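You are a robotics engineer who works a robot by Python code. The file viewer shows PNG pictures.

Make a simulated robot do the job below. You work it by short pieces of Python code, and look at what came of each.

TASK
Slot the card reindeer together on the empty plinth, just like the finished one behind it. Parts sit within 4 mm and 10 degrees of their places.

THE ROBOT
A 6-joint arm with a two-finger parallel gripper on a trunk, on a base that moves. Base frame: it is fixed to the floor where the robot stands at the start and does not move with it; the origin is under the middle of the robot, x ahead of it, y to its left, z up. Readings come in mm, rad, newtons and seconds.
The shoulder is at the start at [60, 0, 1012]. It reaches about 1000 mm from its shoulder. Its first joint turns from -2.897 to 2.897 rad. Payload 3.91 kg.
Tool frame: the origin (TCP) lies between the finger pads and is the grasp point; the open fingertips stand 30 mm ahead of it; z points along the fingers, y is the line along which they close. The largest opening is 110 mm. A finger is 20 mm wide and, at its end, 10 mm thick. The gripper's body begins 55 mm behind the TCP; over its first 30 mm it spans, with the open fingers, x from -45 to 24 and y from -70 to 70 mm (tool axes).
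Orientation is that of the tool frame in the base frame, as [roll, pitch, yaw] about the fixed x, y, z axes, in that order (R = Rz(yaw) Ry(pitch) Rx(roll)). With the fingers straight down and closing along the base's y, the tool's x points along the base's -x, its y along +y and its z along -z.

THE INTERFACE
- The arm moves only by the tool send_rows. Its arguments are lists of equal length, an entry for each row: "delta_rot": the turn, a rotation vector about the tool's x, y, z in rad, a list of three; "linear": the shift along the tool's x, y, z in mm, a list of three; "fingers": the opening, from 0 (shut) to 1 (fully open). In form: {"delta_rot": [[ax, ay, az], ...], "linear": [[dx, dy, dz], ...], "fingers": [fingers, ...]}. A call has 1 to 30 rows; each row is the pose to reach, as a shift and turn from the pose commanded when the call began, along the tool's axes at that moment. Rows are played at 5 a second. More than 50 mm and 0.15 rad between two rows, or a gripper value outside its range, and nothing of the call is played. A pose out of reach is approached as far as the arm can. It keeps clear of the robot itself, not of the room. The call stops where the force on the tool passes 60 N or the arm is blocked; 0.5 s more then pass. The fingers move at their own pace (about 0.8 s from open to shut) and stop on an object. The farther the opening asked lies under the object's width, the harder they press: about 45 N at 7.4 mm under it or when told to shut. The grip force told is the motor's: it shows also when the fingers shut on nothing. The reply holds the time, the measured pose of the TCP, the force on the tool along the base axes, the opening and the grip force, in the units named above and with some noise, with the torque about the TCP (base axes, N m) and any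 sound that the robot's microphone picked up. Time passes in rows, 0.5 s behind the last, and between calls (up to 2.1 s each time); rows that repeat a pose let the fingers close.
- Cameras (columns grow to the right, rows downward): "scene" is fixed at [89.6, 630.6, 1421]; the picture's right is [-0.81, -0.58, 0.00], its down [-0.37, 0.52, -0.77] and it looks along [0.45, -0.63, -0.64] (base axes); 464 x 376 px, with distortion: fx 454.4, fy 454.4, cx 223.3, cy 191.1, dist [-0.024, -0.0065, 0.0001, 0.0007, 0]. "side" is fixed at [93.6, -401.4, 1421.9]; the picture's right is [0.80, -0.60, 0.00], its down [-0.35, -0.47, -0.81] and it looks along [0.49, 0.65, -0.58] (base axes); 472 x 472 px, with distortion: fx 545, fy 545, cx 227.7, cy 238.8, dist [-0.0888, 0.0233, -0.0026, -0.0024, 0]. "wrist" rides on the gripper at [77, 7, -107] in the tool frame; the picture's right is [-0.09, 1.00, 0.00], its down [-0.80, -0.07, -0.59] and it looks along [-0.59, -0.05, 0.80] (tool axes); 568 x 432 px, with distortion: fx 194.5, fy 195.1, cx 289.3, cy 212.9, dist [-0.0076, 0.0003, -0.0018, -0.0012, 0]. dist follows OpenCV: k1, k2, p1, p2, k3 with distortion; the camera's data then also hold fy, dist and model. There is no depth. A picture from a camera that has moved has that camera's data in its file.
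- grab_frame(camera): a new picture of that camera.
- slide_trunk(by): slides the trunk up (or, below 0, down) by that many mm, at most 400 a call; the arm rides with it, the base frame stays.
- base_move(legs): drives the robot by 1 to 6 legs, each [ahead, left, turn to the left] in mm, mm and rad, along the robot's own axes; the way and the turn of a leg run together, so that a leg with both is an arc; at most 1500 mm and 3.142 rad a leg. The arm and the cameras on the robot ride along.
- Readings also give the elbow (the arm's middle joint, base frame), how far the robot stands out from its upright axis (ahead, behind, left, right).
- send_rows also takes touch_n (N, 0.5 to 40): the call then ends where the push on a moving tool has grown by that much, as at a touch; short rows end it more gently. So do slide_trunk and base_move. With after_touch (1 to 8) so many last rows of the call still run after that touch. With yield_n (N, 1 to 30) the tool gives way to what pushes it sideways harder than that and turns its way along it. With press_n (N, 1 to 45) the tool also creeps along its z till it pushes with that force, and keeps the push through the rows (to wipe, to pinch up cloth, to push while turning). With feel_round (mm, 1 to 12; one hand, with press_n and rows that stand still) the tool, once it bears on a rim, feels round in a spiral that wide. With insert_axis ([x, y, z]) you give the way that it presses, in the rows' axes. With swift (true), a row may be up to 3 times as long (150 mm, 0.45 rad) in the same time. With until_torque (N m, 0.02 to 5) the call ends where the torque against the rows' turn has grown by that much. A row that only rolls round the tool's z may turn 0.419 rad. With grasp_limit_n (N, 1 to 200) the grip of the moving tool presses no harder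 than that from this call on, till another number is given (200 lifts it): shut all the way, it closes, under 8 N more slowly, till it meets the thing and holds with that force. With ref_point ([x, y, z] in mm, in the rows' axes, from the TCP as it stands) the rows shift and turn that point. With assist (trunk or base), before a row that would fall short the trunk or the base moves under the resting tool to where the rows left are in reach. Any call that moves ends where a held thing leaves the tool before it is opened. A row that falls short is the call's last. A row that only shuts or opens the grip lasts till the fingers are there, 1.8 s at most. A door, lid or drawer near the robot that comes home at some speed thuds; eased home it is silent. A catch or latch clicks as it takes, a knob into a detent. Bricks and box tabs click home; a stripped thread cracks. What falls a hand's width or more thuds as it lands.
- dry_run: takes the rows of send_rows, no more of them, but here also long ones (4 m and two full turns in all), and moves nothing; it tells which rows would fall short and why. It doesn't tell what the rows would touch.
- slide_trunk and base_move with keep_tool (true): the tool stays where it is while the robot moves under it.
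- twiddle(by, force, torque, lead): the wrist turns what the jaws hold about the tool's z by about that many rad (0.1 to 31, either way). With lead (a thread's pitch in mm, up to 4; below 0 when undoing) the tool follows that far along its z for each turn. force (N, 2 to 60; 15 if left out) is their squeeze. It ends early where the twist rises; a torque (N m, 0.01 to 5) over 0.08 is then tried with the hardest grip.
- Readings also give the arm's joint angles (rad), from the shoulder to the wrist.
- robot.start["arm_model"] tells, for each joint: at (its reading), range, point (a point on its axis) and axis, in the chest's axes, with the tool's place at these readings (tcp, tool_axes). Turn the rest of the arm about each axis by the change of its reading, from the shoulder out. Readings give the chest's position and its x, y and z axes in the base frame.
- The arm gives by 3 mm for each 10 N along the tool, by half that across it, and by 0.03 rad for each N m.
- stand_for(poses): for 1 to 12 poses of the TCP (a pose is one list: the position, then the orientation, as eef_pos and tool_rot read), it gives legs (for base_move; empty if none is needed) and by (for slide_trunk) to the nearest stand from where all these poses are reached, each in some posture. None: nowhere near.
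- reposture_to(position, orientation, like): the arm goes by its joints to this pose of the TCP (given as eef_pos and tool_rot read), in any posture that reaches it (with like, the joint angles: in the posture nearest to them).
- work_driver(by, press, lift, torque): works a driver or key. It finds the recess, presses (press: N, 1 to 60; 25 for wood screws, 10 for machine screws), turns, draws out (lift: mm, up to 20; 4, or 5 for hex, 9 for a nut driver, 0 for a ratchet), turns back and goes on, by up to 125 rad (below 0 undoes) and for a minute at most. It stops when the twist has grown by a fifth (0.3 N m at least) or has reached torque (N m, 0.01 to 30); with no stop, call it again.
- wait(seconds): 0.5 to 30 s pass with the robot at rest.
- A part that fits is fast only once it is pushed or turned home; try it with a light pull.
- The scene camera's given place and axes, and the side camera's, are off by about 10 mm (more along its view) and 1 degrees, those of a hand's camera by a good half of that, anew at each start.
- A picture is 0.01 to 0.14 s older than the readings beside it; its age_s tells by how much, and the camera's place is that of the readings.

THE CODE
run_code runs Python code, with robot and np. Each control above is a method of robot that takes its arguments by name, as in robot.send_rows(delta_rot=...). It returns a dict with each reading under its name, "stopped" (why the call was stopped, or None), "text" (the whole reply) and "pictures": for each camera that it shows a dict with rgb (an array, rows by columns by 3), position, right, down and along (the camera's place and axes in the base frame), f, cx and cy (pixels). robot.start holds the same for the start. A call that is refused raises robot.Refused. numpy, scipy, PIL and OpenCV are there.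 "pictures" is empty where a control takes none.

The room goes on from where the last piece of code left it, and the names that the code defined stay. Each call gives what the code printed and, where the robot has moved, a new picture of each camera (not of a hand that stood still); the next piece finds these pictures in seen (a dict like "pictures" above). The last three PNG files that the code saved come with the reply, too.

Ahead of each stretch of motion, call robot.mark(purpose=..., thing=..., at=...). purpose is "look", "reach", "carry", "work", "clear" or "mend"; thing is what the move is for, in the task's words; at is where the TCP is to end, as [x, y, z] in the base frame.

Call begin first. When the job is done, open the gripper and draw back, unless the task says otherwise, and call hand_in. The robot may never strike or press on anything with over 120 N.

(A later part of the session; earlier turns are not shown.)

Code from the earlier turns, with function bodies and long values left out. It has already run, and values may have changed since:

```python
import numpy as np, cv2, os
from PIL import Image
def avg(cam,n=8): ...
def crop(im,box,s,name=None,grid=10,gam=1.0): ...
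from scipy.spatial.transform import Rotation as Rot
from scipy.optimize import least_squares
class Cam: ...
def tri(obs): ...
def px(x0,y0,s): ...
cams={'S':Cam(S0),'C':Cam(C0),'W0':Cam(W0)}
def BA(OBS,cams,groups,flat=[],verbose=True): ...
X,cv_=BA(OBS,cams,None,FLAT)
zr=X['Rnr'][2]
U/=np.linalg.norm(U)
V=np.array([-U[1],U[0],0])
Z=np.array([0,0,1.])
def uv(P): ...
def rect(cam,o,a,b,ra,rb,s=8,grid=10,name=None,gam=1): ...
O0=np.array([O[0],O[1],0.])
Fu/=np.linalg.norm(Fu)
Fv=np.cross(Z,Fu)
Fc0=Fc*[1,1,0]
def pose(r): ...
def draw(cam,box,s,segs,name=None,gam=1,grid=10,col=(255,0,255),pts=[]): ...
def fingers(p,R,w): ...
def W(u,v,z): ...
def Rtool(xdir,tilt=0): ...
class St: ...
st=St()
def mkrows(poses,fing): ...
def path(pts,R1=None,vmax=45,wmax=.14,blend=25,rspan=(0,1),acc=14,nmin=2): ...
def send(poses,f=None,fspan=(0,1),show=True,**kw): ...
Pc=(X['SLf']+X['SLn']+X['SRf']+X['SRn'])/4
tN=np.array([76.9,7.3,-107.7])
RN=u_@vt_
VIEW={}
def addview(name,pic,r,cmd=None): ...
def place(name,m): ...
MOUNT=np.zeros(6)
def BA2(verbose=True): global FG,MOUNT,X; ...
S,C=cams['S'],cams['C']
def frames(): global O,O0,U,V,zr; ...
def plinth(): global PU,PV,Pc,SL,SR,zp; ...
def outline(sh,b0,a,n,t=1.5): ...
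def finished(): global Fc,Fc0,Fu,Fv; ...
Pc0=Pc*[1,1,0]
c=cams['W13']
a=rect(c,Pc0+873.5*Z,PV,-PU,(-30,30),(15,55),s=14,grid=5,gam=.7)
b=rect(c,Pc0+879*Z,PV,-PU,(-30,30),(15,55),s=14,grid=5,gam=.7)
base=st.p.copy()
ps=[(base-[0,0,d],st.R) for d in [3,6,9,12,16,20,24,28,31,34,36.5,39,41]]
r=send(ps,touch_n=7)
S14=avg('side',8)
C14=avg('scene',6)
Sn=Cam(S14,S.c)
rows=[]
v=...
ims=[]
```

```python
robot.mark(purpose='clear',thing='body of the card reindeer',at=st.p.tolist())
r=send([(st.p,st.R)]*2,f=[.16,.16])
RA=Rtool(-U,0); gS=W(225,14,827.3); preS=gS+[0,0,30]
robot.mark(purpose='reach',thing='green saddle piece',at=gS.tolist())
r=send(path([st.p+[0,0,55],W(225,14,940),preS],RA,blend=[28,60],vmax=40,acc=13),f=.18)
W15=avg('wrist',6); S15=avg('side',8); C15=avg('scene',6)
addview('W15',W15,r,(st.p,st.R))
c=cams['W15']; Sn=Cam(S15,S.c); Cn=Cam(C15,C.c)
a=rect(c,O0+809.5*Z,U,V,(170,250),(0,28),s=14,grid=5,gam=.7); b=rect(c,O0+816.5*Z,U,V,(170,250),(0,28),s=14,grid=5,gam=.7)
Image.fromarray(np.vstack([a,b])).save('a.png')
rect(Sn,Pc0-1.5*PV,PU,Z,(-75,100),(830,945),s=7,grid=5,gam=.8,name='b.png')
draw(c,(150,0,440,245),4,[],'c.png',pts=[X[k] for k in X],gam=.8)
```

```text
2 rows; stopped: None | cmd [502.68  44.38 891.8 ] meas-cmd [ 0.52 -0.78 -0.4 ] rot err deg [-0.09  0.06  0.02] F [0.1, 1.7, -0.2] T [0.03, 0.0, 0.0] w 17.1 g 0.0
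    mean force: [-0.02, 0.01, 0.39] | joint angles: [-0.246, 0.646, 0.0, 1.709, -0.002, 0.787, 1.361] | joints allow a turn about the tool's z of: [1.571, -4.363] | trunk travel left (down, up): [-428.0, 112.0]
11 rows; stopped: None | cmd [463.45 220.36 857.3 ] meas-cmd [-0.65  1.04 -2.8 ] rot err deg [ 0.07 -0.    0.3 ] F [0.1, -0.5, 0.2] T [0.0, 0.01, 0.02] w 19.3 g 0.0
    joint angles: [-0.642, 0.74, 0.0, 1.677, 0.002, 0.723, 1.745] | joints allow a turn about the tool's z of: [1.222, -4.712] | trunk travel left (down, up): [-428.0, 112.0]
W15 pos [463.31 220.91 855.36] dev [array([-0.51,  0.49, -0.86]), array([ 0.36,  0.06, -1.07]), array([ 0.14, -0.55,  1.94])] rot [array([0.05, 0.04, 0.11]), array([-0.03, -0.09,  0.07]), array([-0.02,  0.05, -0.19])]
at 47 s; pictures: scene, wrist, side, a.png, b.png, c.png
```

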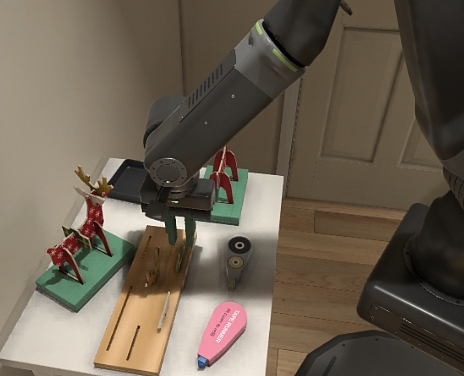

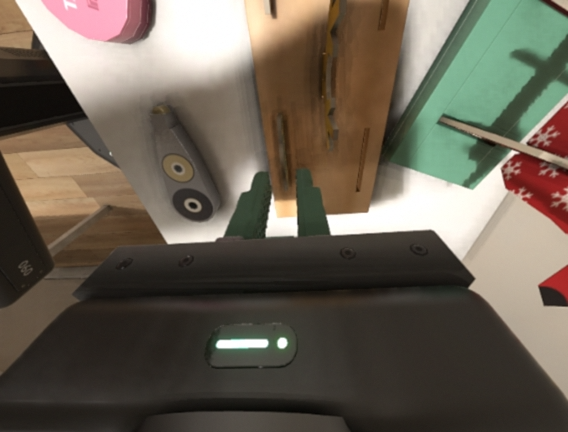

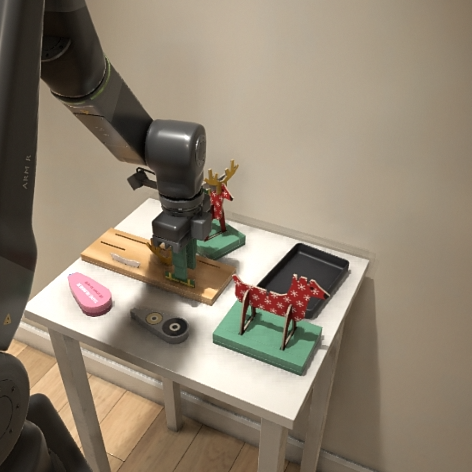

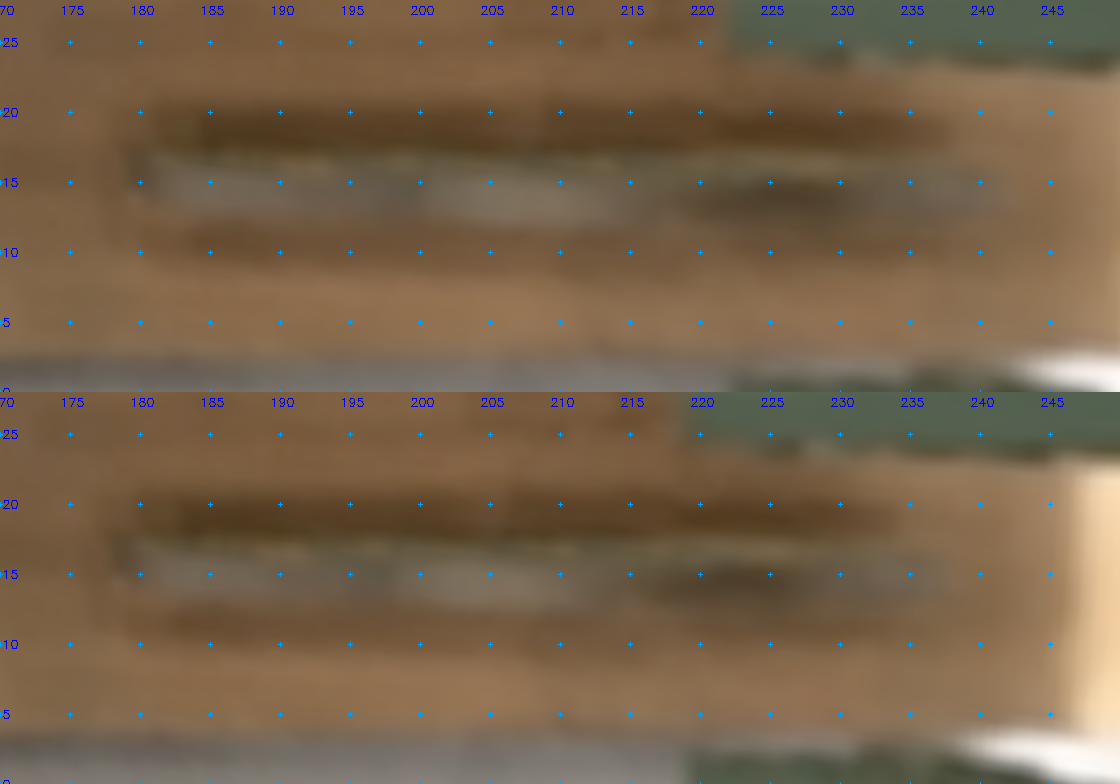

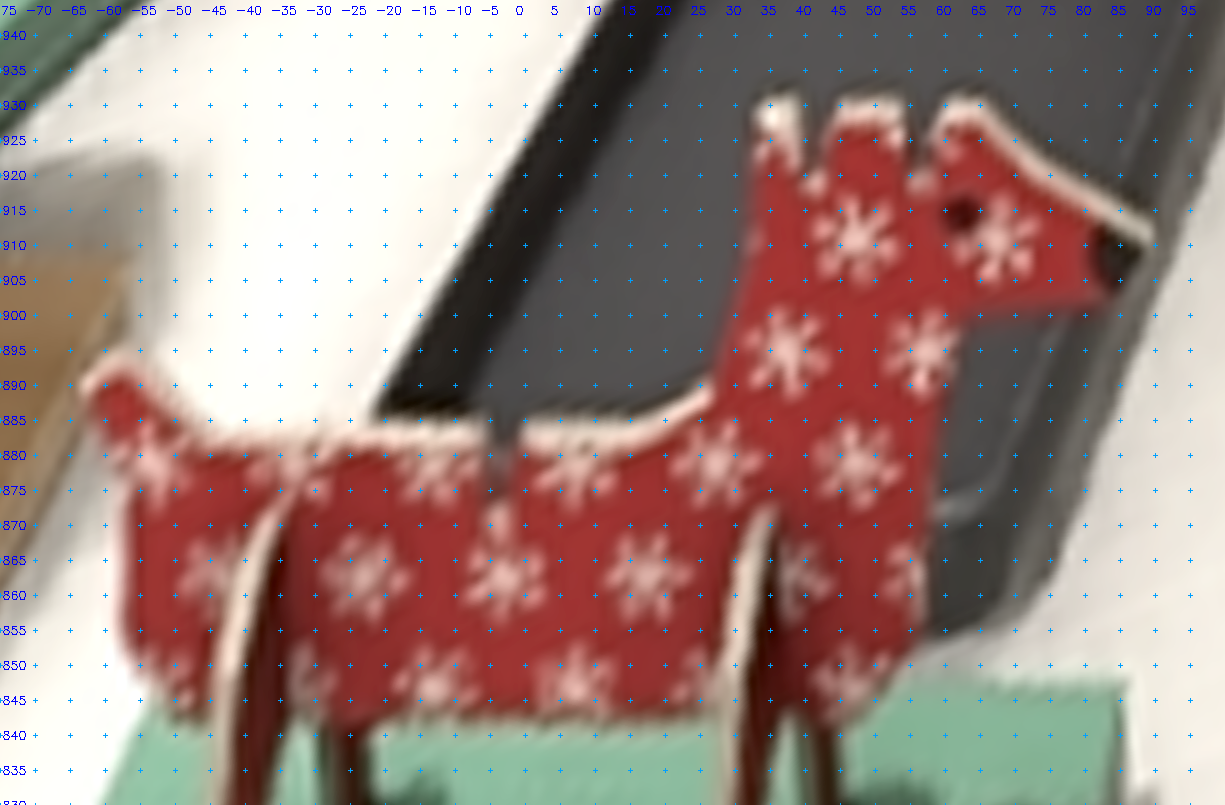

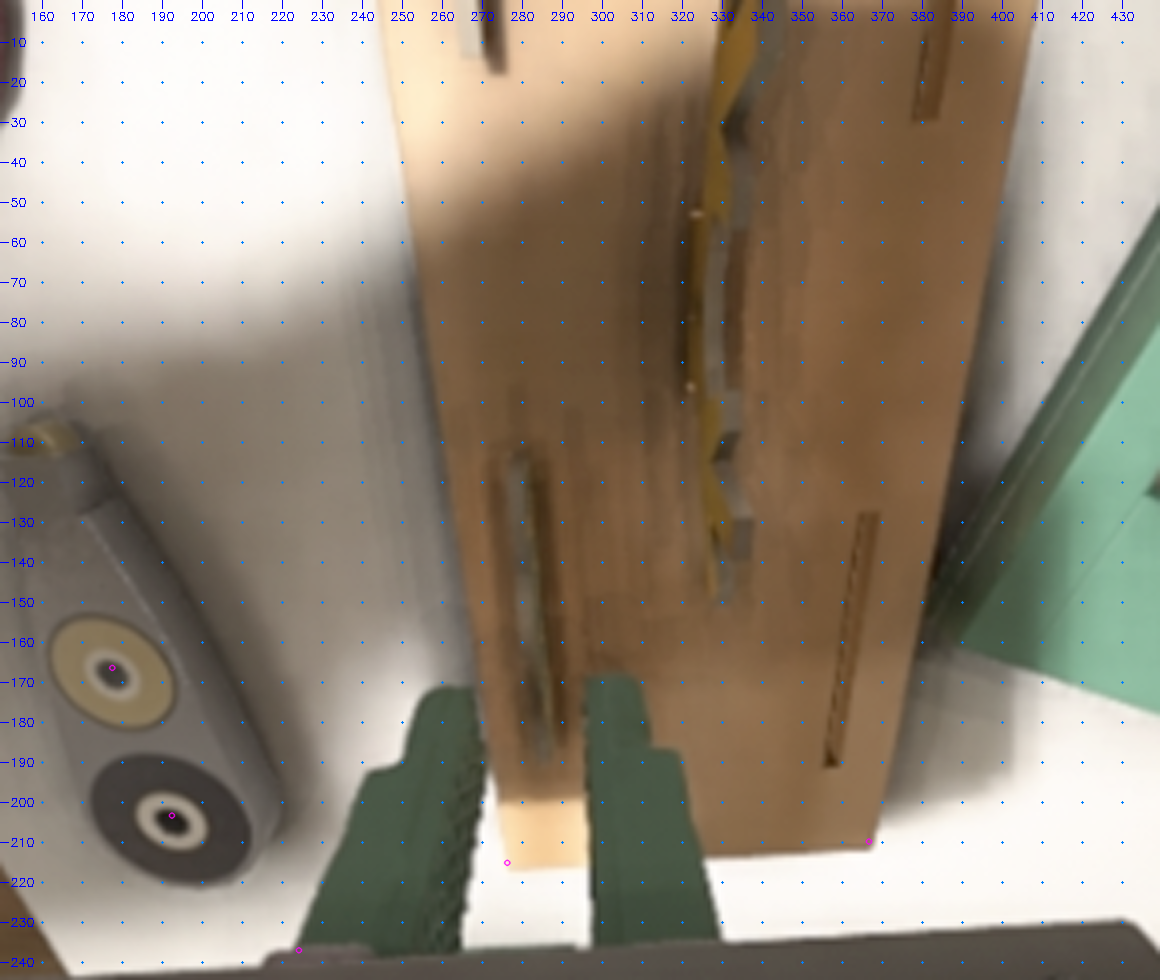

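```python
W16=avg('wrist',6); c=Cam(W16); Rc=c.R0@RN.T; pc=c.pos0-Rc@tN; print(pc-st.p, Cam(W15).pos0-c.pos0, W16['age_s'])
print(np.abs(W16['rgb'].astype(int)-W15['rgb']).mean())
def centroid(im,q,rad=5,dark=True):
    g=im.astype(float).mean(2); x,y=q
    for it in range(4):
        yy,xx=np.mgrid[int(y)-rad-1:int(y)+rad+2,int(x)-rad-1:int(x)+rad+2]; m=((xx-x)**2+(yy-y)**2)<=rad**2; s=g[yy,xx]
        w=np.clip((s[m].max()+s[m].min())/2-s,0,None)*m; x,y=(w*xx).sum()/w.sum(),(w*yy).sum()/w.sum()
    return (x,y)
print(centroid(W15['rgb'],(192.3,204.8),6),centroid(W16['rgb'],(192.3,204.8),6),centroid(W16['rgb'],(177.7,168.3),6))
crop(W16['rgb'],(260,110,400,225),8,'a.png')
```

```text
[ 0.22  0.61 -3.01] [0. 0. 0.] 0.045
0.400098895844201
(np.float64(192.55099233641187), np.float64(204.97386519944976)) (np.float64(192.54595443833463), np.float64(204.97054202670853)) (np.float64(177.60870158210585), np.float64(168.10856519367158))
at 47 s; pictures: a.png
```

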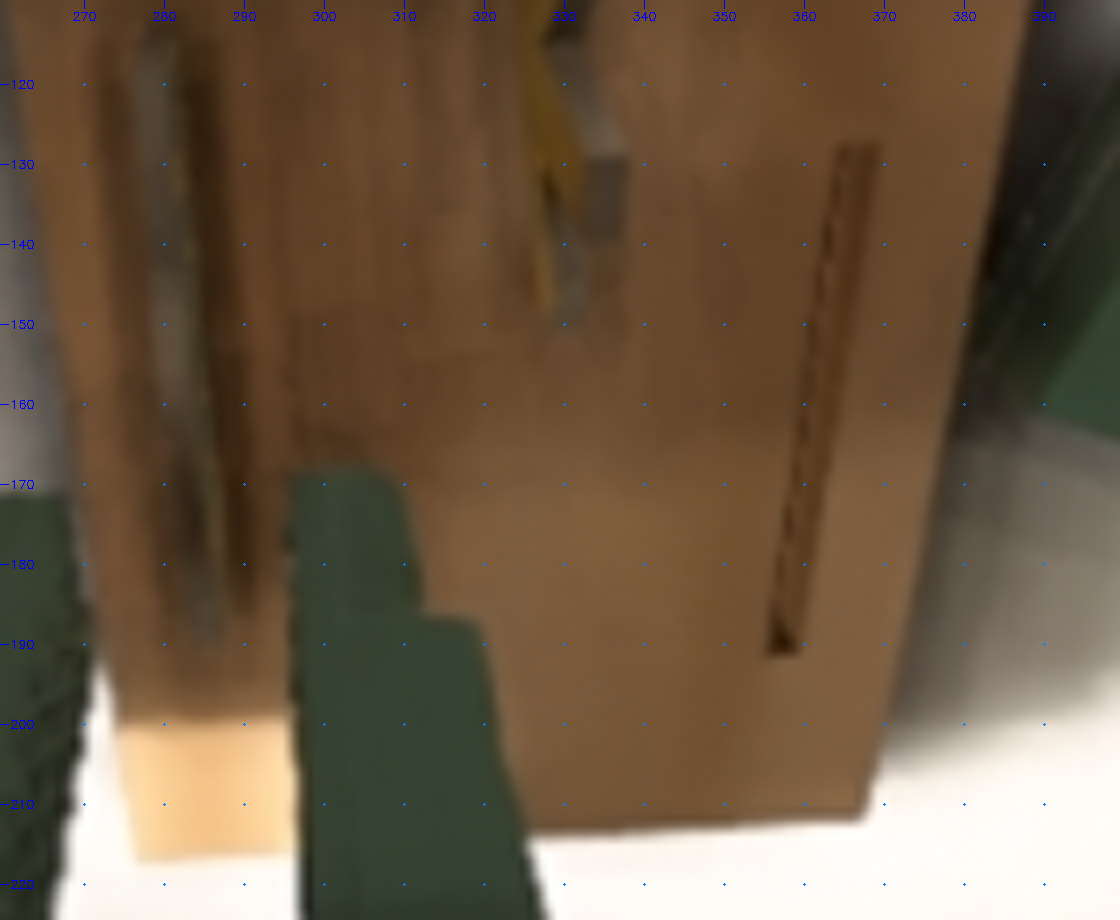

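```python
def locate(name,obs,sp=1.5,sr=.0025):
    w=VIEW[name]
    def res(d):
        w['p']=w['p0']+d[:3]; w['R']=Rot.from_rotvec(d[3:]).as_matrix()@w['R0']; place(name,MOUNT)
        return np.r_[np.concatenate([(cams[name].proj(X[k] if isinstance(k,str) else k)-q)/.3 for k,q in obs]),d[:3]/sp,d[3:]/sr]
    s=least_squares(res,np.zeros(6),loss='soft_l1',x_scale=[1,1,1,.005,.005,.005]); rr=res(s.x)
    sd=np.sqrt(np.diag(np.linalg.inv(s.jac.T@s.jac)))
    d=w['p']-st.p
    print(name,'p',w['p'],'minus cmd (u,v,z)',np.array([d@U,d@V,d[2]]),'rot',np.degrees(Rot.from_matrix(w['R']@st.R.T).as_rotvec()),'sd',sd[:3],'res px',rr[:-6]*.3)
w11=px(260,110,8)
locate('W15',[('hub',(192.55,204.97)),('hub2',(177.6,168.1)),('Rnr',w11(135,865)),('Rfr',w11(866,820))])
c=cams['W15']
print(uv(c.plane(w11(858,143),zr)),uv(c.plane(w11(783,656),zr)))
print(uv(c.plane(px(150,0,4)(925,121),zr)))
for e in st.log[-8:]: print(e[0],np.array(e[2]['eef_pos'])-e[0],e[2]['chest position'],e[2]['trunk travel left (down, up)'])
a=rect(c,O0+809.5*Z,U,V,(170,250),(0,28),s=14,grid=5,gam=.7)
a=cv2.normalize(a,None,0,255,cv2.NORM_MINMAX); a=np.clip((a.astype(float)-30)*2,0,255).astype(np.uint8)
Image.fromarray(a).save('a.png')
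```

```text
W15 p [462.37 221.61 853.24] minus cmd (u,v,z) [-1.61 -0.4  -4.06] rot [0.02 0.06 0.26] sd [0.38 0.32 0.38] res px [-0.09  0.14 -0.04  0.09  0.32 -0.54 -0.11 -0.04]
[196.26  81.95 793.8 ] [254.64  81.86 793.8 ]
[139.29  82.07 793.8 ]
[485.1  78.5 885.6] [0. 0. 0.] [-0.4, -0.0, 1012.3] [-428.0, 112.0]
[485.25  78.31 885.6 ] [-0.45 -1.91 -1.1 ] [-0.3, 0.1, 1012.3] [-428.0, 112.0]
[461.78 377.19 869.5 ] [ 0.62  1.01 -0.7 ] [0.2, 1.8, 1012.9] [-428.0, 112.0]
[461.25 376.92 833.5 ] [ 0.25  0.18 -0.7 ] [0.3, 1.9, 1012.8] [-428.0, 112.0]
[502.68  44.38 927.8 ] [-2.28 -0.88 -0.2 ] [0.8, 1.3, 1011.0] [-428.0, 112.0]
[503.6  43.4 891.8] [0. 0. 0.] [0.7, 1.3, 1010.9] [-428.0, 112.0]
[502.68  44.38 891.8 ] [ 0.52 -0.78 -0.4 ] [0.7, 1.3, 1010.9] [-428.0, 112.0]
[463.45 220.36 857.3 ] [-0.65  1.04 -2.8 ] [1.2, 0.5, 1011.8] [-428.0, 112.0]
at 47 s; pictures: a.png
```

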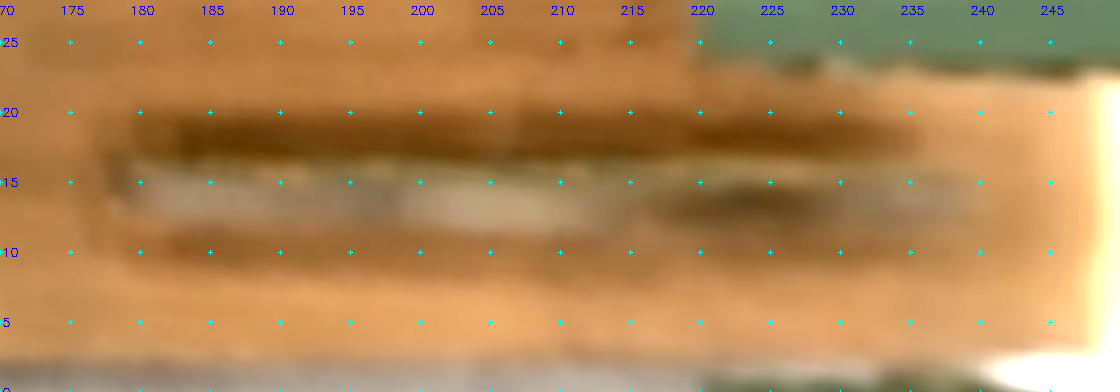

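```python
gS=W(226,13.9,829.3)
robot.mark(purpose='reach',thing='green saddle piece',at=gS.tolist())
ps=path([gS],RA,vmax=11,acc=5)
r=send(ps+[ps[-1]]*2,f=list(np.linspace(.18,.12,len(ps)))+[0,0])
W17=avg('wrist',6); addview('W17',W17,r,(st.p,st.R))
draw(cams['W17'],(130,0,440,245),4,[],'c.png',pts=[X[k] for k in X],gam=.8)
```

```text
7 rows; stopped: None | cmd [463.81 219.42 829.3 ] meas-cmd [-0.91  0.18 -1.  ] rot err deg [-0.07  0.26  0.07] F [0.3, 0.1, 0.2] T [-0.01, -0.03, -0.03] w 1.9 g 45.1
    mean force: [0.69, -0.22, 0.02] | joint angles: [-0.641, 0.798, 0.0, 1.682, 0.0, 0.665, 1.744] | joints allow a turn about the tool's z of: [1.222, -4.712] | trunk travel left (down, up): [-428.0, 112.0]
W17 pos [463.62 219.85 828.38] dev [array([-0.72, -0.25, -0.08]), array([ 0.54,  0.67, -0.84]), array([ 0.18, -0.43,  0.92])] rot [array([ 0.05,  0.09, -0.02]), array([-0.17,  0.08,  0.1 ]), array([ 0.12, -0.17, -0.09])]
Traceback (most recent call last):
  File "code39", line 7, in <module>
    draw(cams['W17'],(130,0,440,245),4,[],'c.png',pts=[X[k] for k in X],gam=.8)
    ~~~~^^^^^^^^^^^^^^^^^^^^^^^^^^^^^^^^^^^^^^^^^^^^^^^^^^^^^^^^^^^^^^^^^^^^^^^
  File "code9", line 12, in draw
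    q=(cam.proj(np.array(p,float))-box[:2]+.5)*s; cv2.circle(c,tuple(np.round(q*16).astype(int)),40,col,1,cv2.LINE_AA,4)
                                                  ~~~~~~~~~~^^^^^^^^^^^^^^^^^^^^^^^^^^^^^^^^^^^^^^^^^^^^^^^^^^^^^^^^^^^^
cv2.error: OpenCV(4.12.0) :-1: error: (-5:Bad argument) in function 'circle'
> Overload resolution failed:
>  - Can't parse 'center'. Sequence item with index 0 has a wrong type
>  - Can't parse 'center'. Sequence item with index 0 has a wrong type
at 49 s; pictures: scene, wrist, side
```

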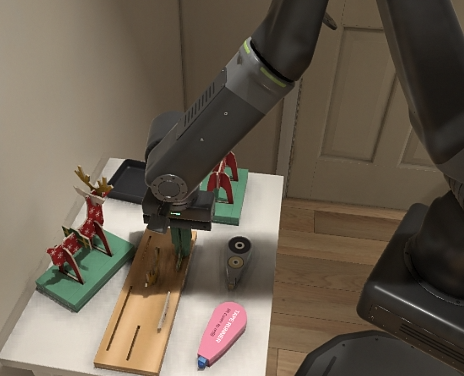

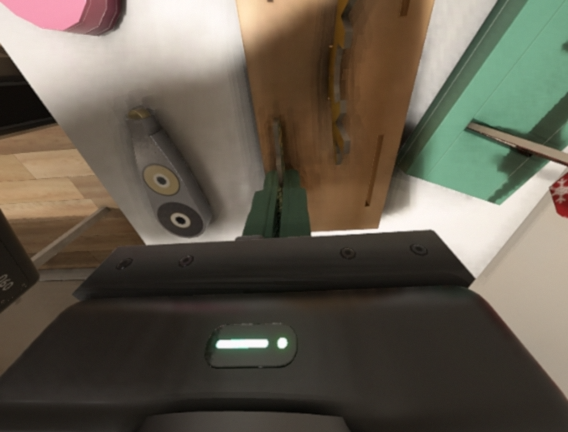

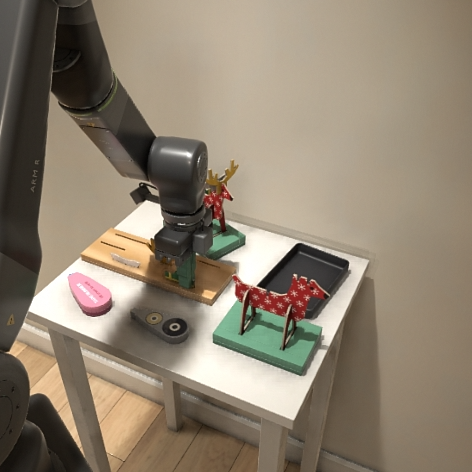

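```python
def draw(cam,box,s,segs,name=None,gam=1,grid=10,col=(255,0,255),pts=[]):
    c=crop(cam.rgb,box,s,None,grid=grid,gam=gam)
    for poly in segs:
        q=np.clip((cam.proj(np.array(poly,float))-box[:2]+.5)*s,-1e4,1e4)
        cv2.polylines(c,[np.round(q*16).astype(np.int32)],False,col,1,cv2.LINE_AA,4)
    for p in pts:
        q=np.clip((cam.proj(np.array(p,float))-box[:2]+.5)*s,-1e4,1e4); cv2.circle(c,(int(q[0]*16),int(q[1]*16)),40,col,1,cv2.LINE_AA,4)
    if name: Image.fromarray(c).save(name)
    return c
c=cams['W17']
locate('W17',[(k,centroid(c.rgb,c.proj(X[k]),6)) for k in ['hub','hub2']])
v=VIEW['W17']
hold=v['R'].T@(W(209.9,13.8,816.5)-v['p']); hold[1]=0; print(hold)   # top centre of the saddle
RP=Rtool(-PV,0); SAD=Pc0-3.8*PU-0.2*PV; tgt=SAD+[0,0,887.5+33]-RP@hold
robot.mark(purpose='carry',thing='green saddle piece',at=(tgt-[0,0,33]).tolist())
ps=path([st.p+[0,0,130],tgt+[0,0,24],tgt],RP,blend=[60,22],rspan=(.15,.88),vmax=38,acc=10)
r=send(ps+[ps[-1]])
W18=avg('wrist',6); S18=avg('side',8); C18=avg('scene',8)
addview('W18',W18,r,(st.p,st.R))
Sn=Cam(S18,S.c); Cn=Cam(C18,C.c)
SADL=np.array([(-30,-31),(-30,-7),(-12,-7),(-9,0),(9,0),(12,-7),(30,-7),(30,-31),(3.5,-31),(2,-28),(2,-17),(-2,-17),(-2,-28),(-3.5,-31),(-30,-31)])
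BODY=np.array([(-50,843),(-57,853),(-57,878),(-63,890),(-58,894),(-46,882),(-7,882),(-6,879),(-6,870),(-2,870),(-2,879),(-1,882),(15,882),(27,889),(33,912),(33,927.5),(38,927.5),(39,917.5),(43,917.5),(44,927.5),(53,927.5),(54,917.5),(58,917.5),(59,927.5),(65,927.5),(89,910),(85,902),(62,899),(57,853),(49,843),(-50,843)])
b0=st.p+st.R@hold; ol=outline(SADL,b0,PV,PU); ob=outline(BODY,Pc0,PU,PV)
draw(Sn,(240,250,310,320),13,ol,'a.png',gam=.7); draw(Cn,(195,120,250,190),14,ol+ob[:1],'b.png',gam=.6)
draw(cams['W18'],(190,60,380,245),6,ol+ob,'c.png',pts=[X[k] for k in X if k[0] in 'PS'],gam=.7)
```

```text
W17 p [463.59 220.78 827.52] minus cmd (u,v,z) [-1.31  0.41 -1.78] rot [-0.1   0.16  0.09] sd [0.51 0.84 0.99] res px [ 0.07 -0.06 -0.05  0.02]
[14.79  0.   11.02]
18 rows; stopped: None | cmd [512.77  56.92 931.52] meas-cmd [ 0.53 -2.22 -1.32] rot err deg [-0.16 -0.01  0.1 ] F [0.0, -0.4, -0.4] T [0.04, 0.0, -0.01] w 1.9 g 45.5
    joint angles: [-0.269, 0.592, 0.0, 1.646, -0.005, 0.901, -0.187] | joints allow a turn about the tool's z of: [3.142, -2.793] | trunk travel left (down, up): [-428.0, 112.0]
W18 pos [513.12  55.8  930.22] dev [array([ 0.18, -1.1 , -0.02]), array([ 0.18, -0.01, -1.28]), array([-0.35,  1.12,  1.3 ])] rot [array([-0.04,  0.08,  0.05]), array([-0.07, -0.17,  0.01]), array([ 0.12,  0.09, -0.05])]
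at 53 s; pictures: scene, wrist, side, a.png, b.png, c.png
```

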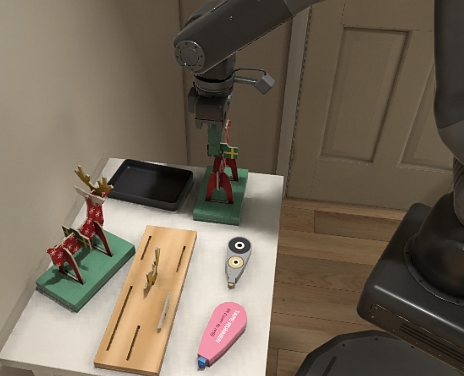

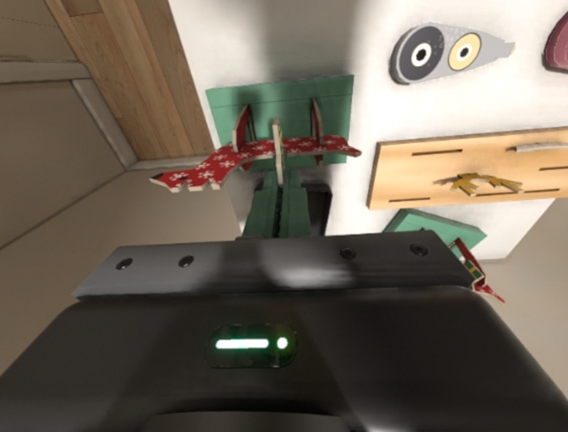

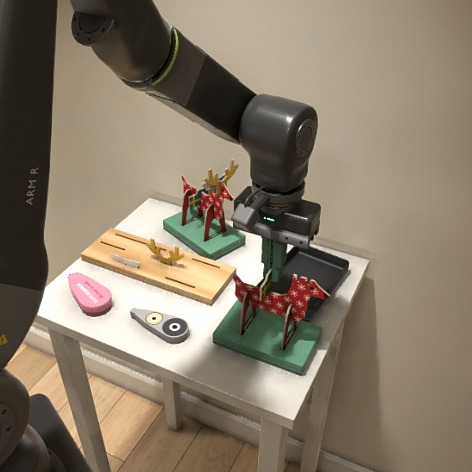

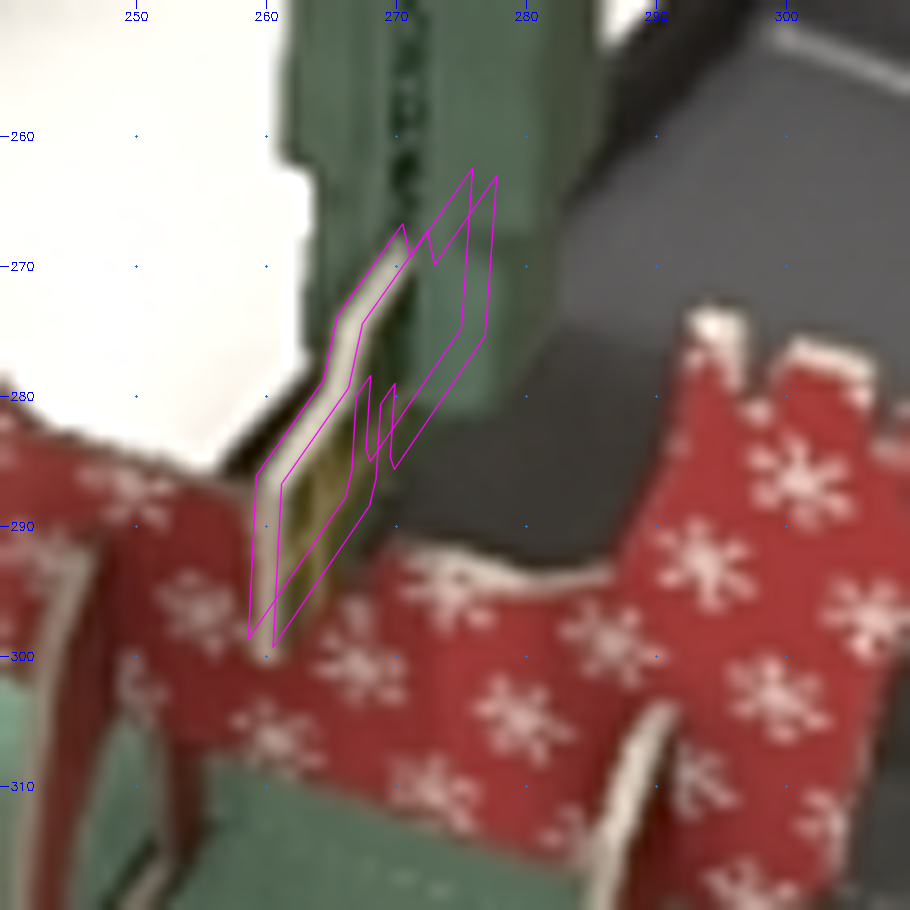

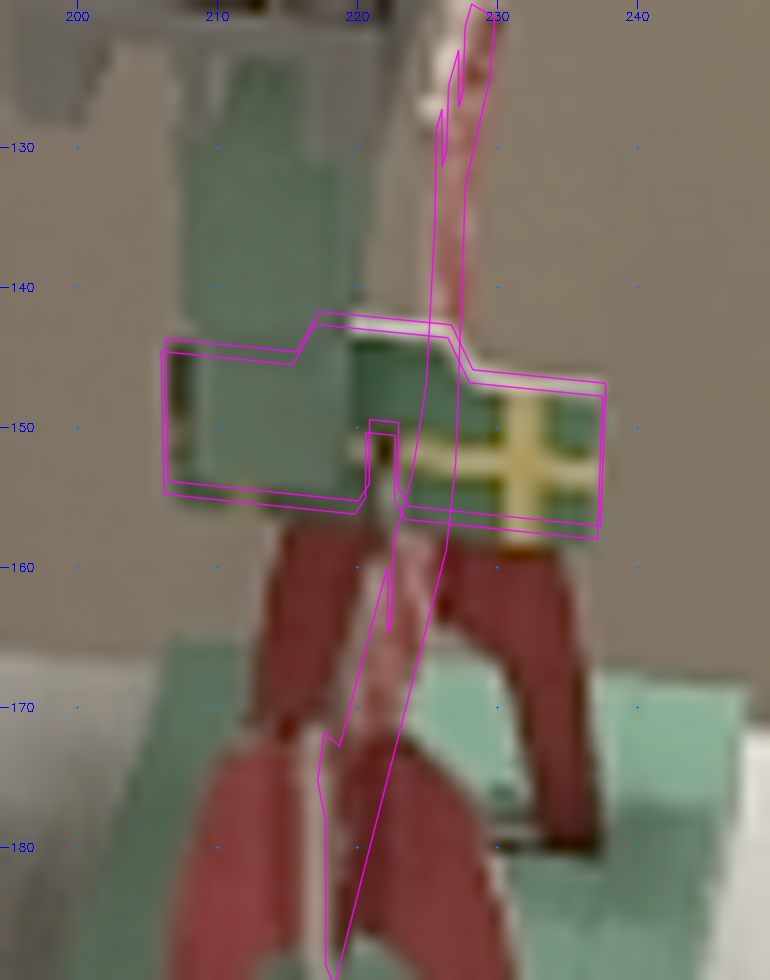

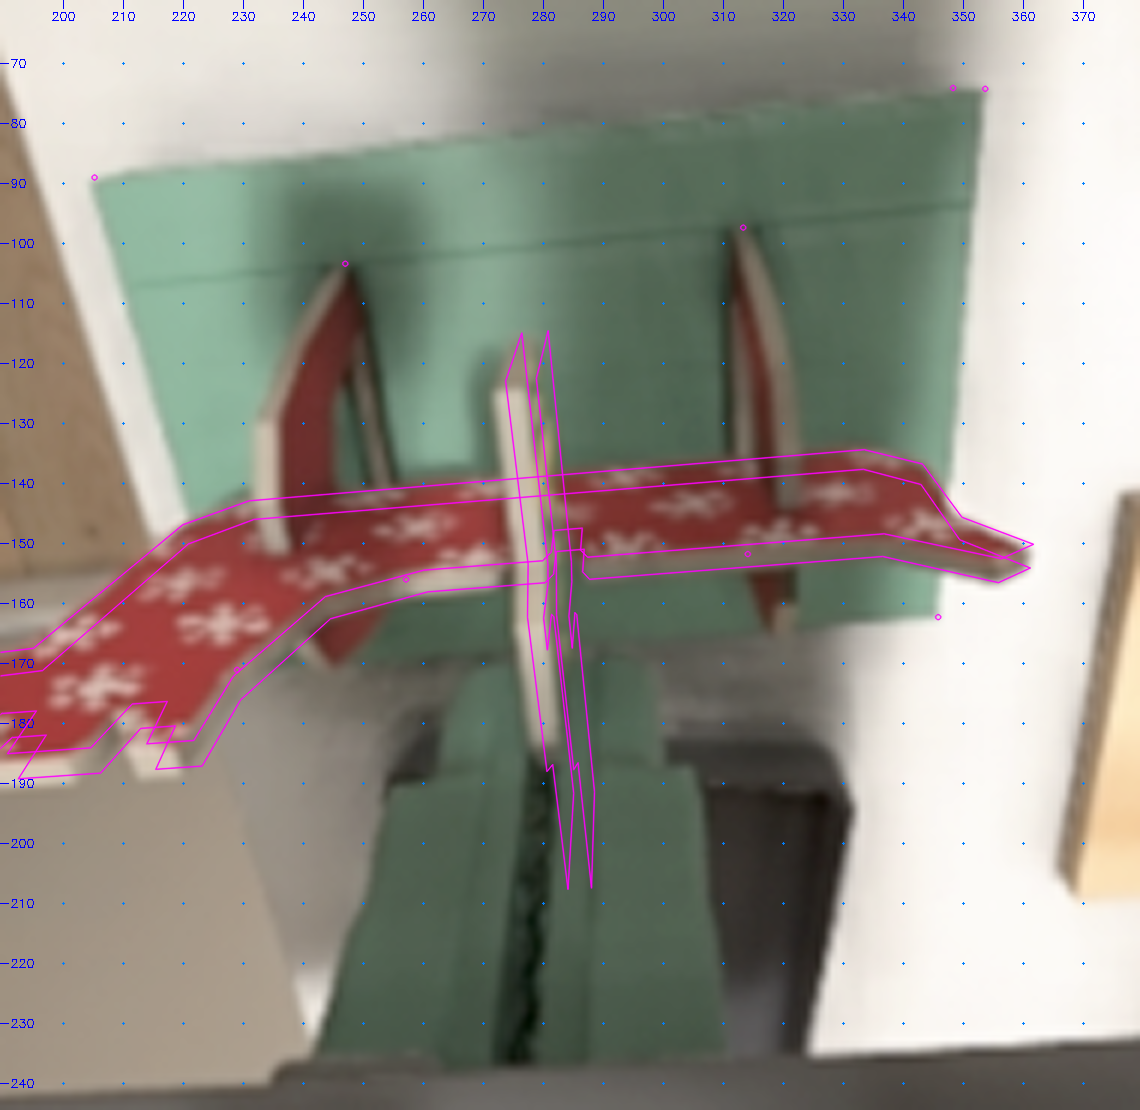

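```python
base=st.p-0.6*PU+0.8*PV
robot.mark(purpose='carry',thing='green saddle piece into the slot in the back',at=(base-[0,0,32]).tolist())
ps=[(base-[0,0,d],st.R) for d in [1.5,4,7,10,13,17,21,25,28,31,33.5,35.5,37.5]]
r=send(ps,touch_n=4)
st.p=np.array([base[0],base[1],r['eef_pos'][2]]); print(st.p)
W19=avg('wrist',4); S19=avg('side',8); C19=avg('scene',8); Sn=Cam(S19,S.c); Cn=Cam(C19,C.c)
addview('W19',W19,r)
ol=outline(SADL,Pc0-4*PU+.5*PV+887.5*Z,PV,PU)
a=draw(Sn,(240,260,300,330),10,ol,gam=.7); b=draw(Cn,(195,130,250,200),10,ol,gam=.6)
Image.fromarray(np.hstack([a,b])).save('a.png')
draw(cams['W19'],(190,60,380,245),6,ol,'c.png',pts=[X[k] for k in X if k[0] in 'PS'],gam=.7)
```

```text
13 rows; stopped: stopped in row 13: the force on the tool changed by as much as was asked; the commanded pose now lies on the row's line, as far along as the tool got | cmd [514.   57.1 897. ] meas-cmd [0. 0. 0.] rot err deg [-0.16 -0.01  0.1 ] F [0.6, -0.1, -0.2] T [0.01, 0.04, 0.01] w 1.9 g 45.3
    joint angles: [-0.269, 0.649, 0.0, 1.669, -0.005, 0.82, -0.183] | joints allow a turn about the tool's z of: [3.142, -2.793] | trunk travel left (down, up): [-427.0, 113.0] | stopped in row 13: the force on the tool changed by as much as was asked; the commanded pose now lies on the row's line, as far along as the tool got
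[513.23  57.81 897.  ]
W19 pos [513.65  56.75 896.8 ] dev [array([0.35, 0.35, 0.2 ]), array([-0.35, -0.35, -0.2 ])] rot [array([ 0.  ,  0.11, -0.01]), array([-0.  , -0.11,  0.01])]
at 57 s; pictures: scene, wrist, side, a.png, c.png
```

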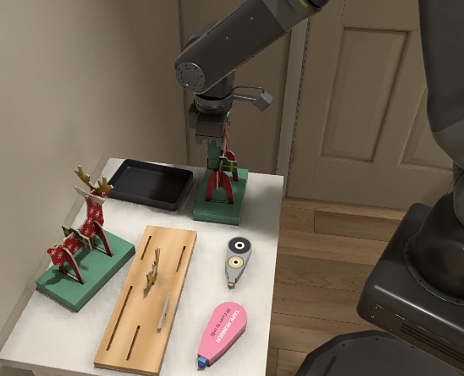

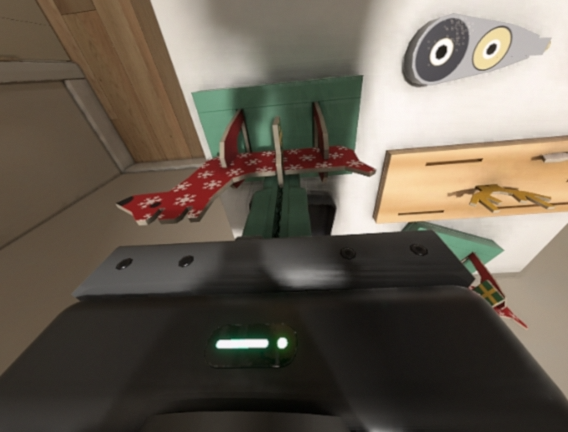

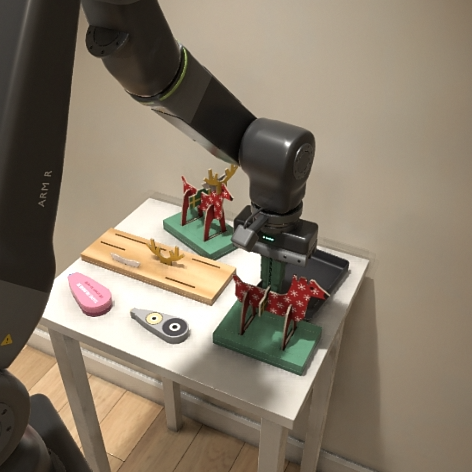

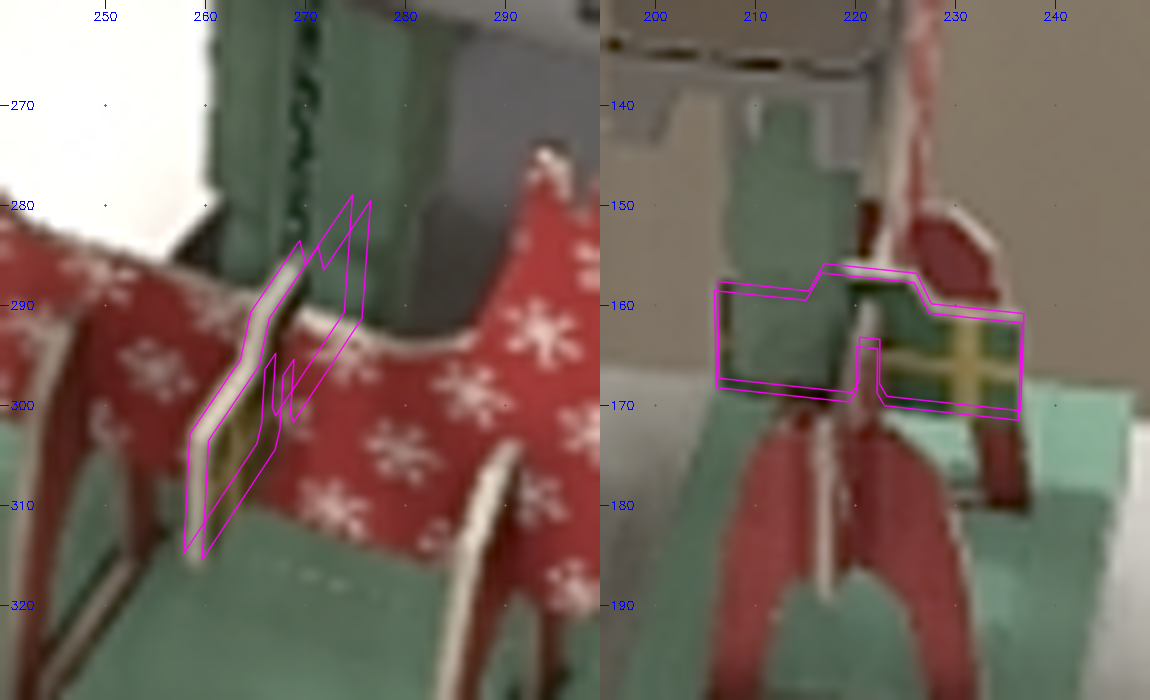

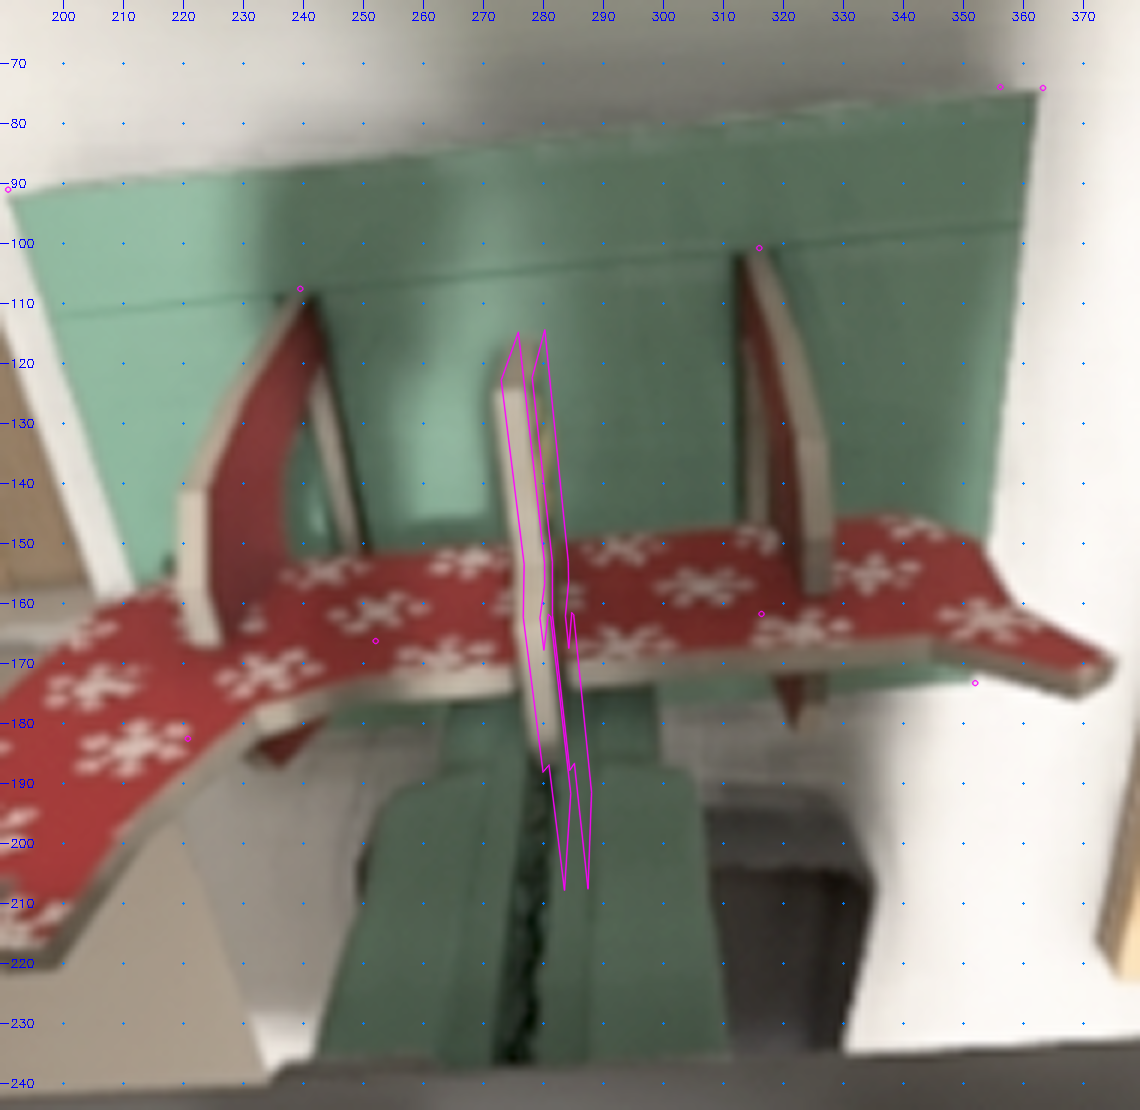

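```python
robot.mark(purpose='clear',thing='green saddle piece',at=st.p.tolist())
r=send([(st.p,st.R)]*2,f=[.14,.14])
RA=Rtool(-U,0); gE=W(111,13.9,826.5); preE=gE+[0,0,24]
robot.mark(purpose='reach',thing='ears piece',at=gE.tolist())
r=send(path([st.p+[0,0,55],W(111,13.9,930),preE],RA,blend=[28,65],rspan=(.12,.8),vmax=40,acc=10),f=.16)
W20=avg('wrist',8); S20=avg('side',8); C20=avg('scene',6)
addview('W20',W20,r,(st.p,st.R))
c=cams['W20']; Sn=Cam(S20,S.c); Cn=Cam(C20,C.c)
draw(c,(120,0,440,245),4,[],'c.png',pts=[X[k] for k in X],gam=.7)
a=rect(c,O0+807*Z,U,V,(55,135),(0,28),s=14,grid=5,gam=.7)
Image.fromarray(a).save('a.png')
ol=outline(SADL,Pc0-4*PU+.5*PV+887.5*Z,PV,PU)
draw(Sn,(225,260,335,360),9,ol+outline(BODY,Pc0,PU,PV),'b.png',gam=.8)
```

```text
2 rows; stopped: None | cmd [513.23  57.81 897.  ] meas-cmd [ 0.57  0.59 -1.1 ] rot err deg [-0.16 -0.01  0.1 ] F [-1.3, -0.6, 0.5] T [0.02, -0.02, -0.02] w 16.0 g 0.0
    mean force: [-0.06, -0.2, 0.58] | joint angles: [-0.271, 0.651, 0.0, 1.67, -0.005, 0.819, -0.182] | joints allow a turn about the tool's z of: [3.142, -2.793] | trunk travel left (down, up): [-427.0, 113.0]
18 rows; stopped: None | cmd [412.34 322.26 850.5 ] meas-cmd [-1.54 -0.56  0.9 ] rot err deg [-0.12 -0.02  0.13] F [-0.5, -0.2, -0.5] T [-0.01, 0.0, -0.01] w 16.8 g 0.0
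    joint angles: [-0.878, 0.771, 0.0, 1.625, -0.002, 0.745, 1.984] | joints allow a turn about the tool's z of: [1.047, -4.887] | trunk travel left (down, up): [-427.0, 113.0]
W20 pos [411.6  322.31 850.71] dev [array([-0.8 , -0.61,  0.69]), array([ 0.05,  0.66, -0.48]), array([ 0.74, -0.05, -0.21])] rot [array([ 0.01, -0.01,  0.01]), array([-0.14,  0.01,  0.1 ]), array([ 0.13,  0.01, -0.11])]
at 62 s; pictures: scene, wrist, side, c.png, a.png, b.png
```

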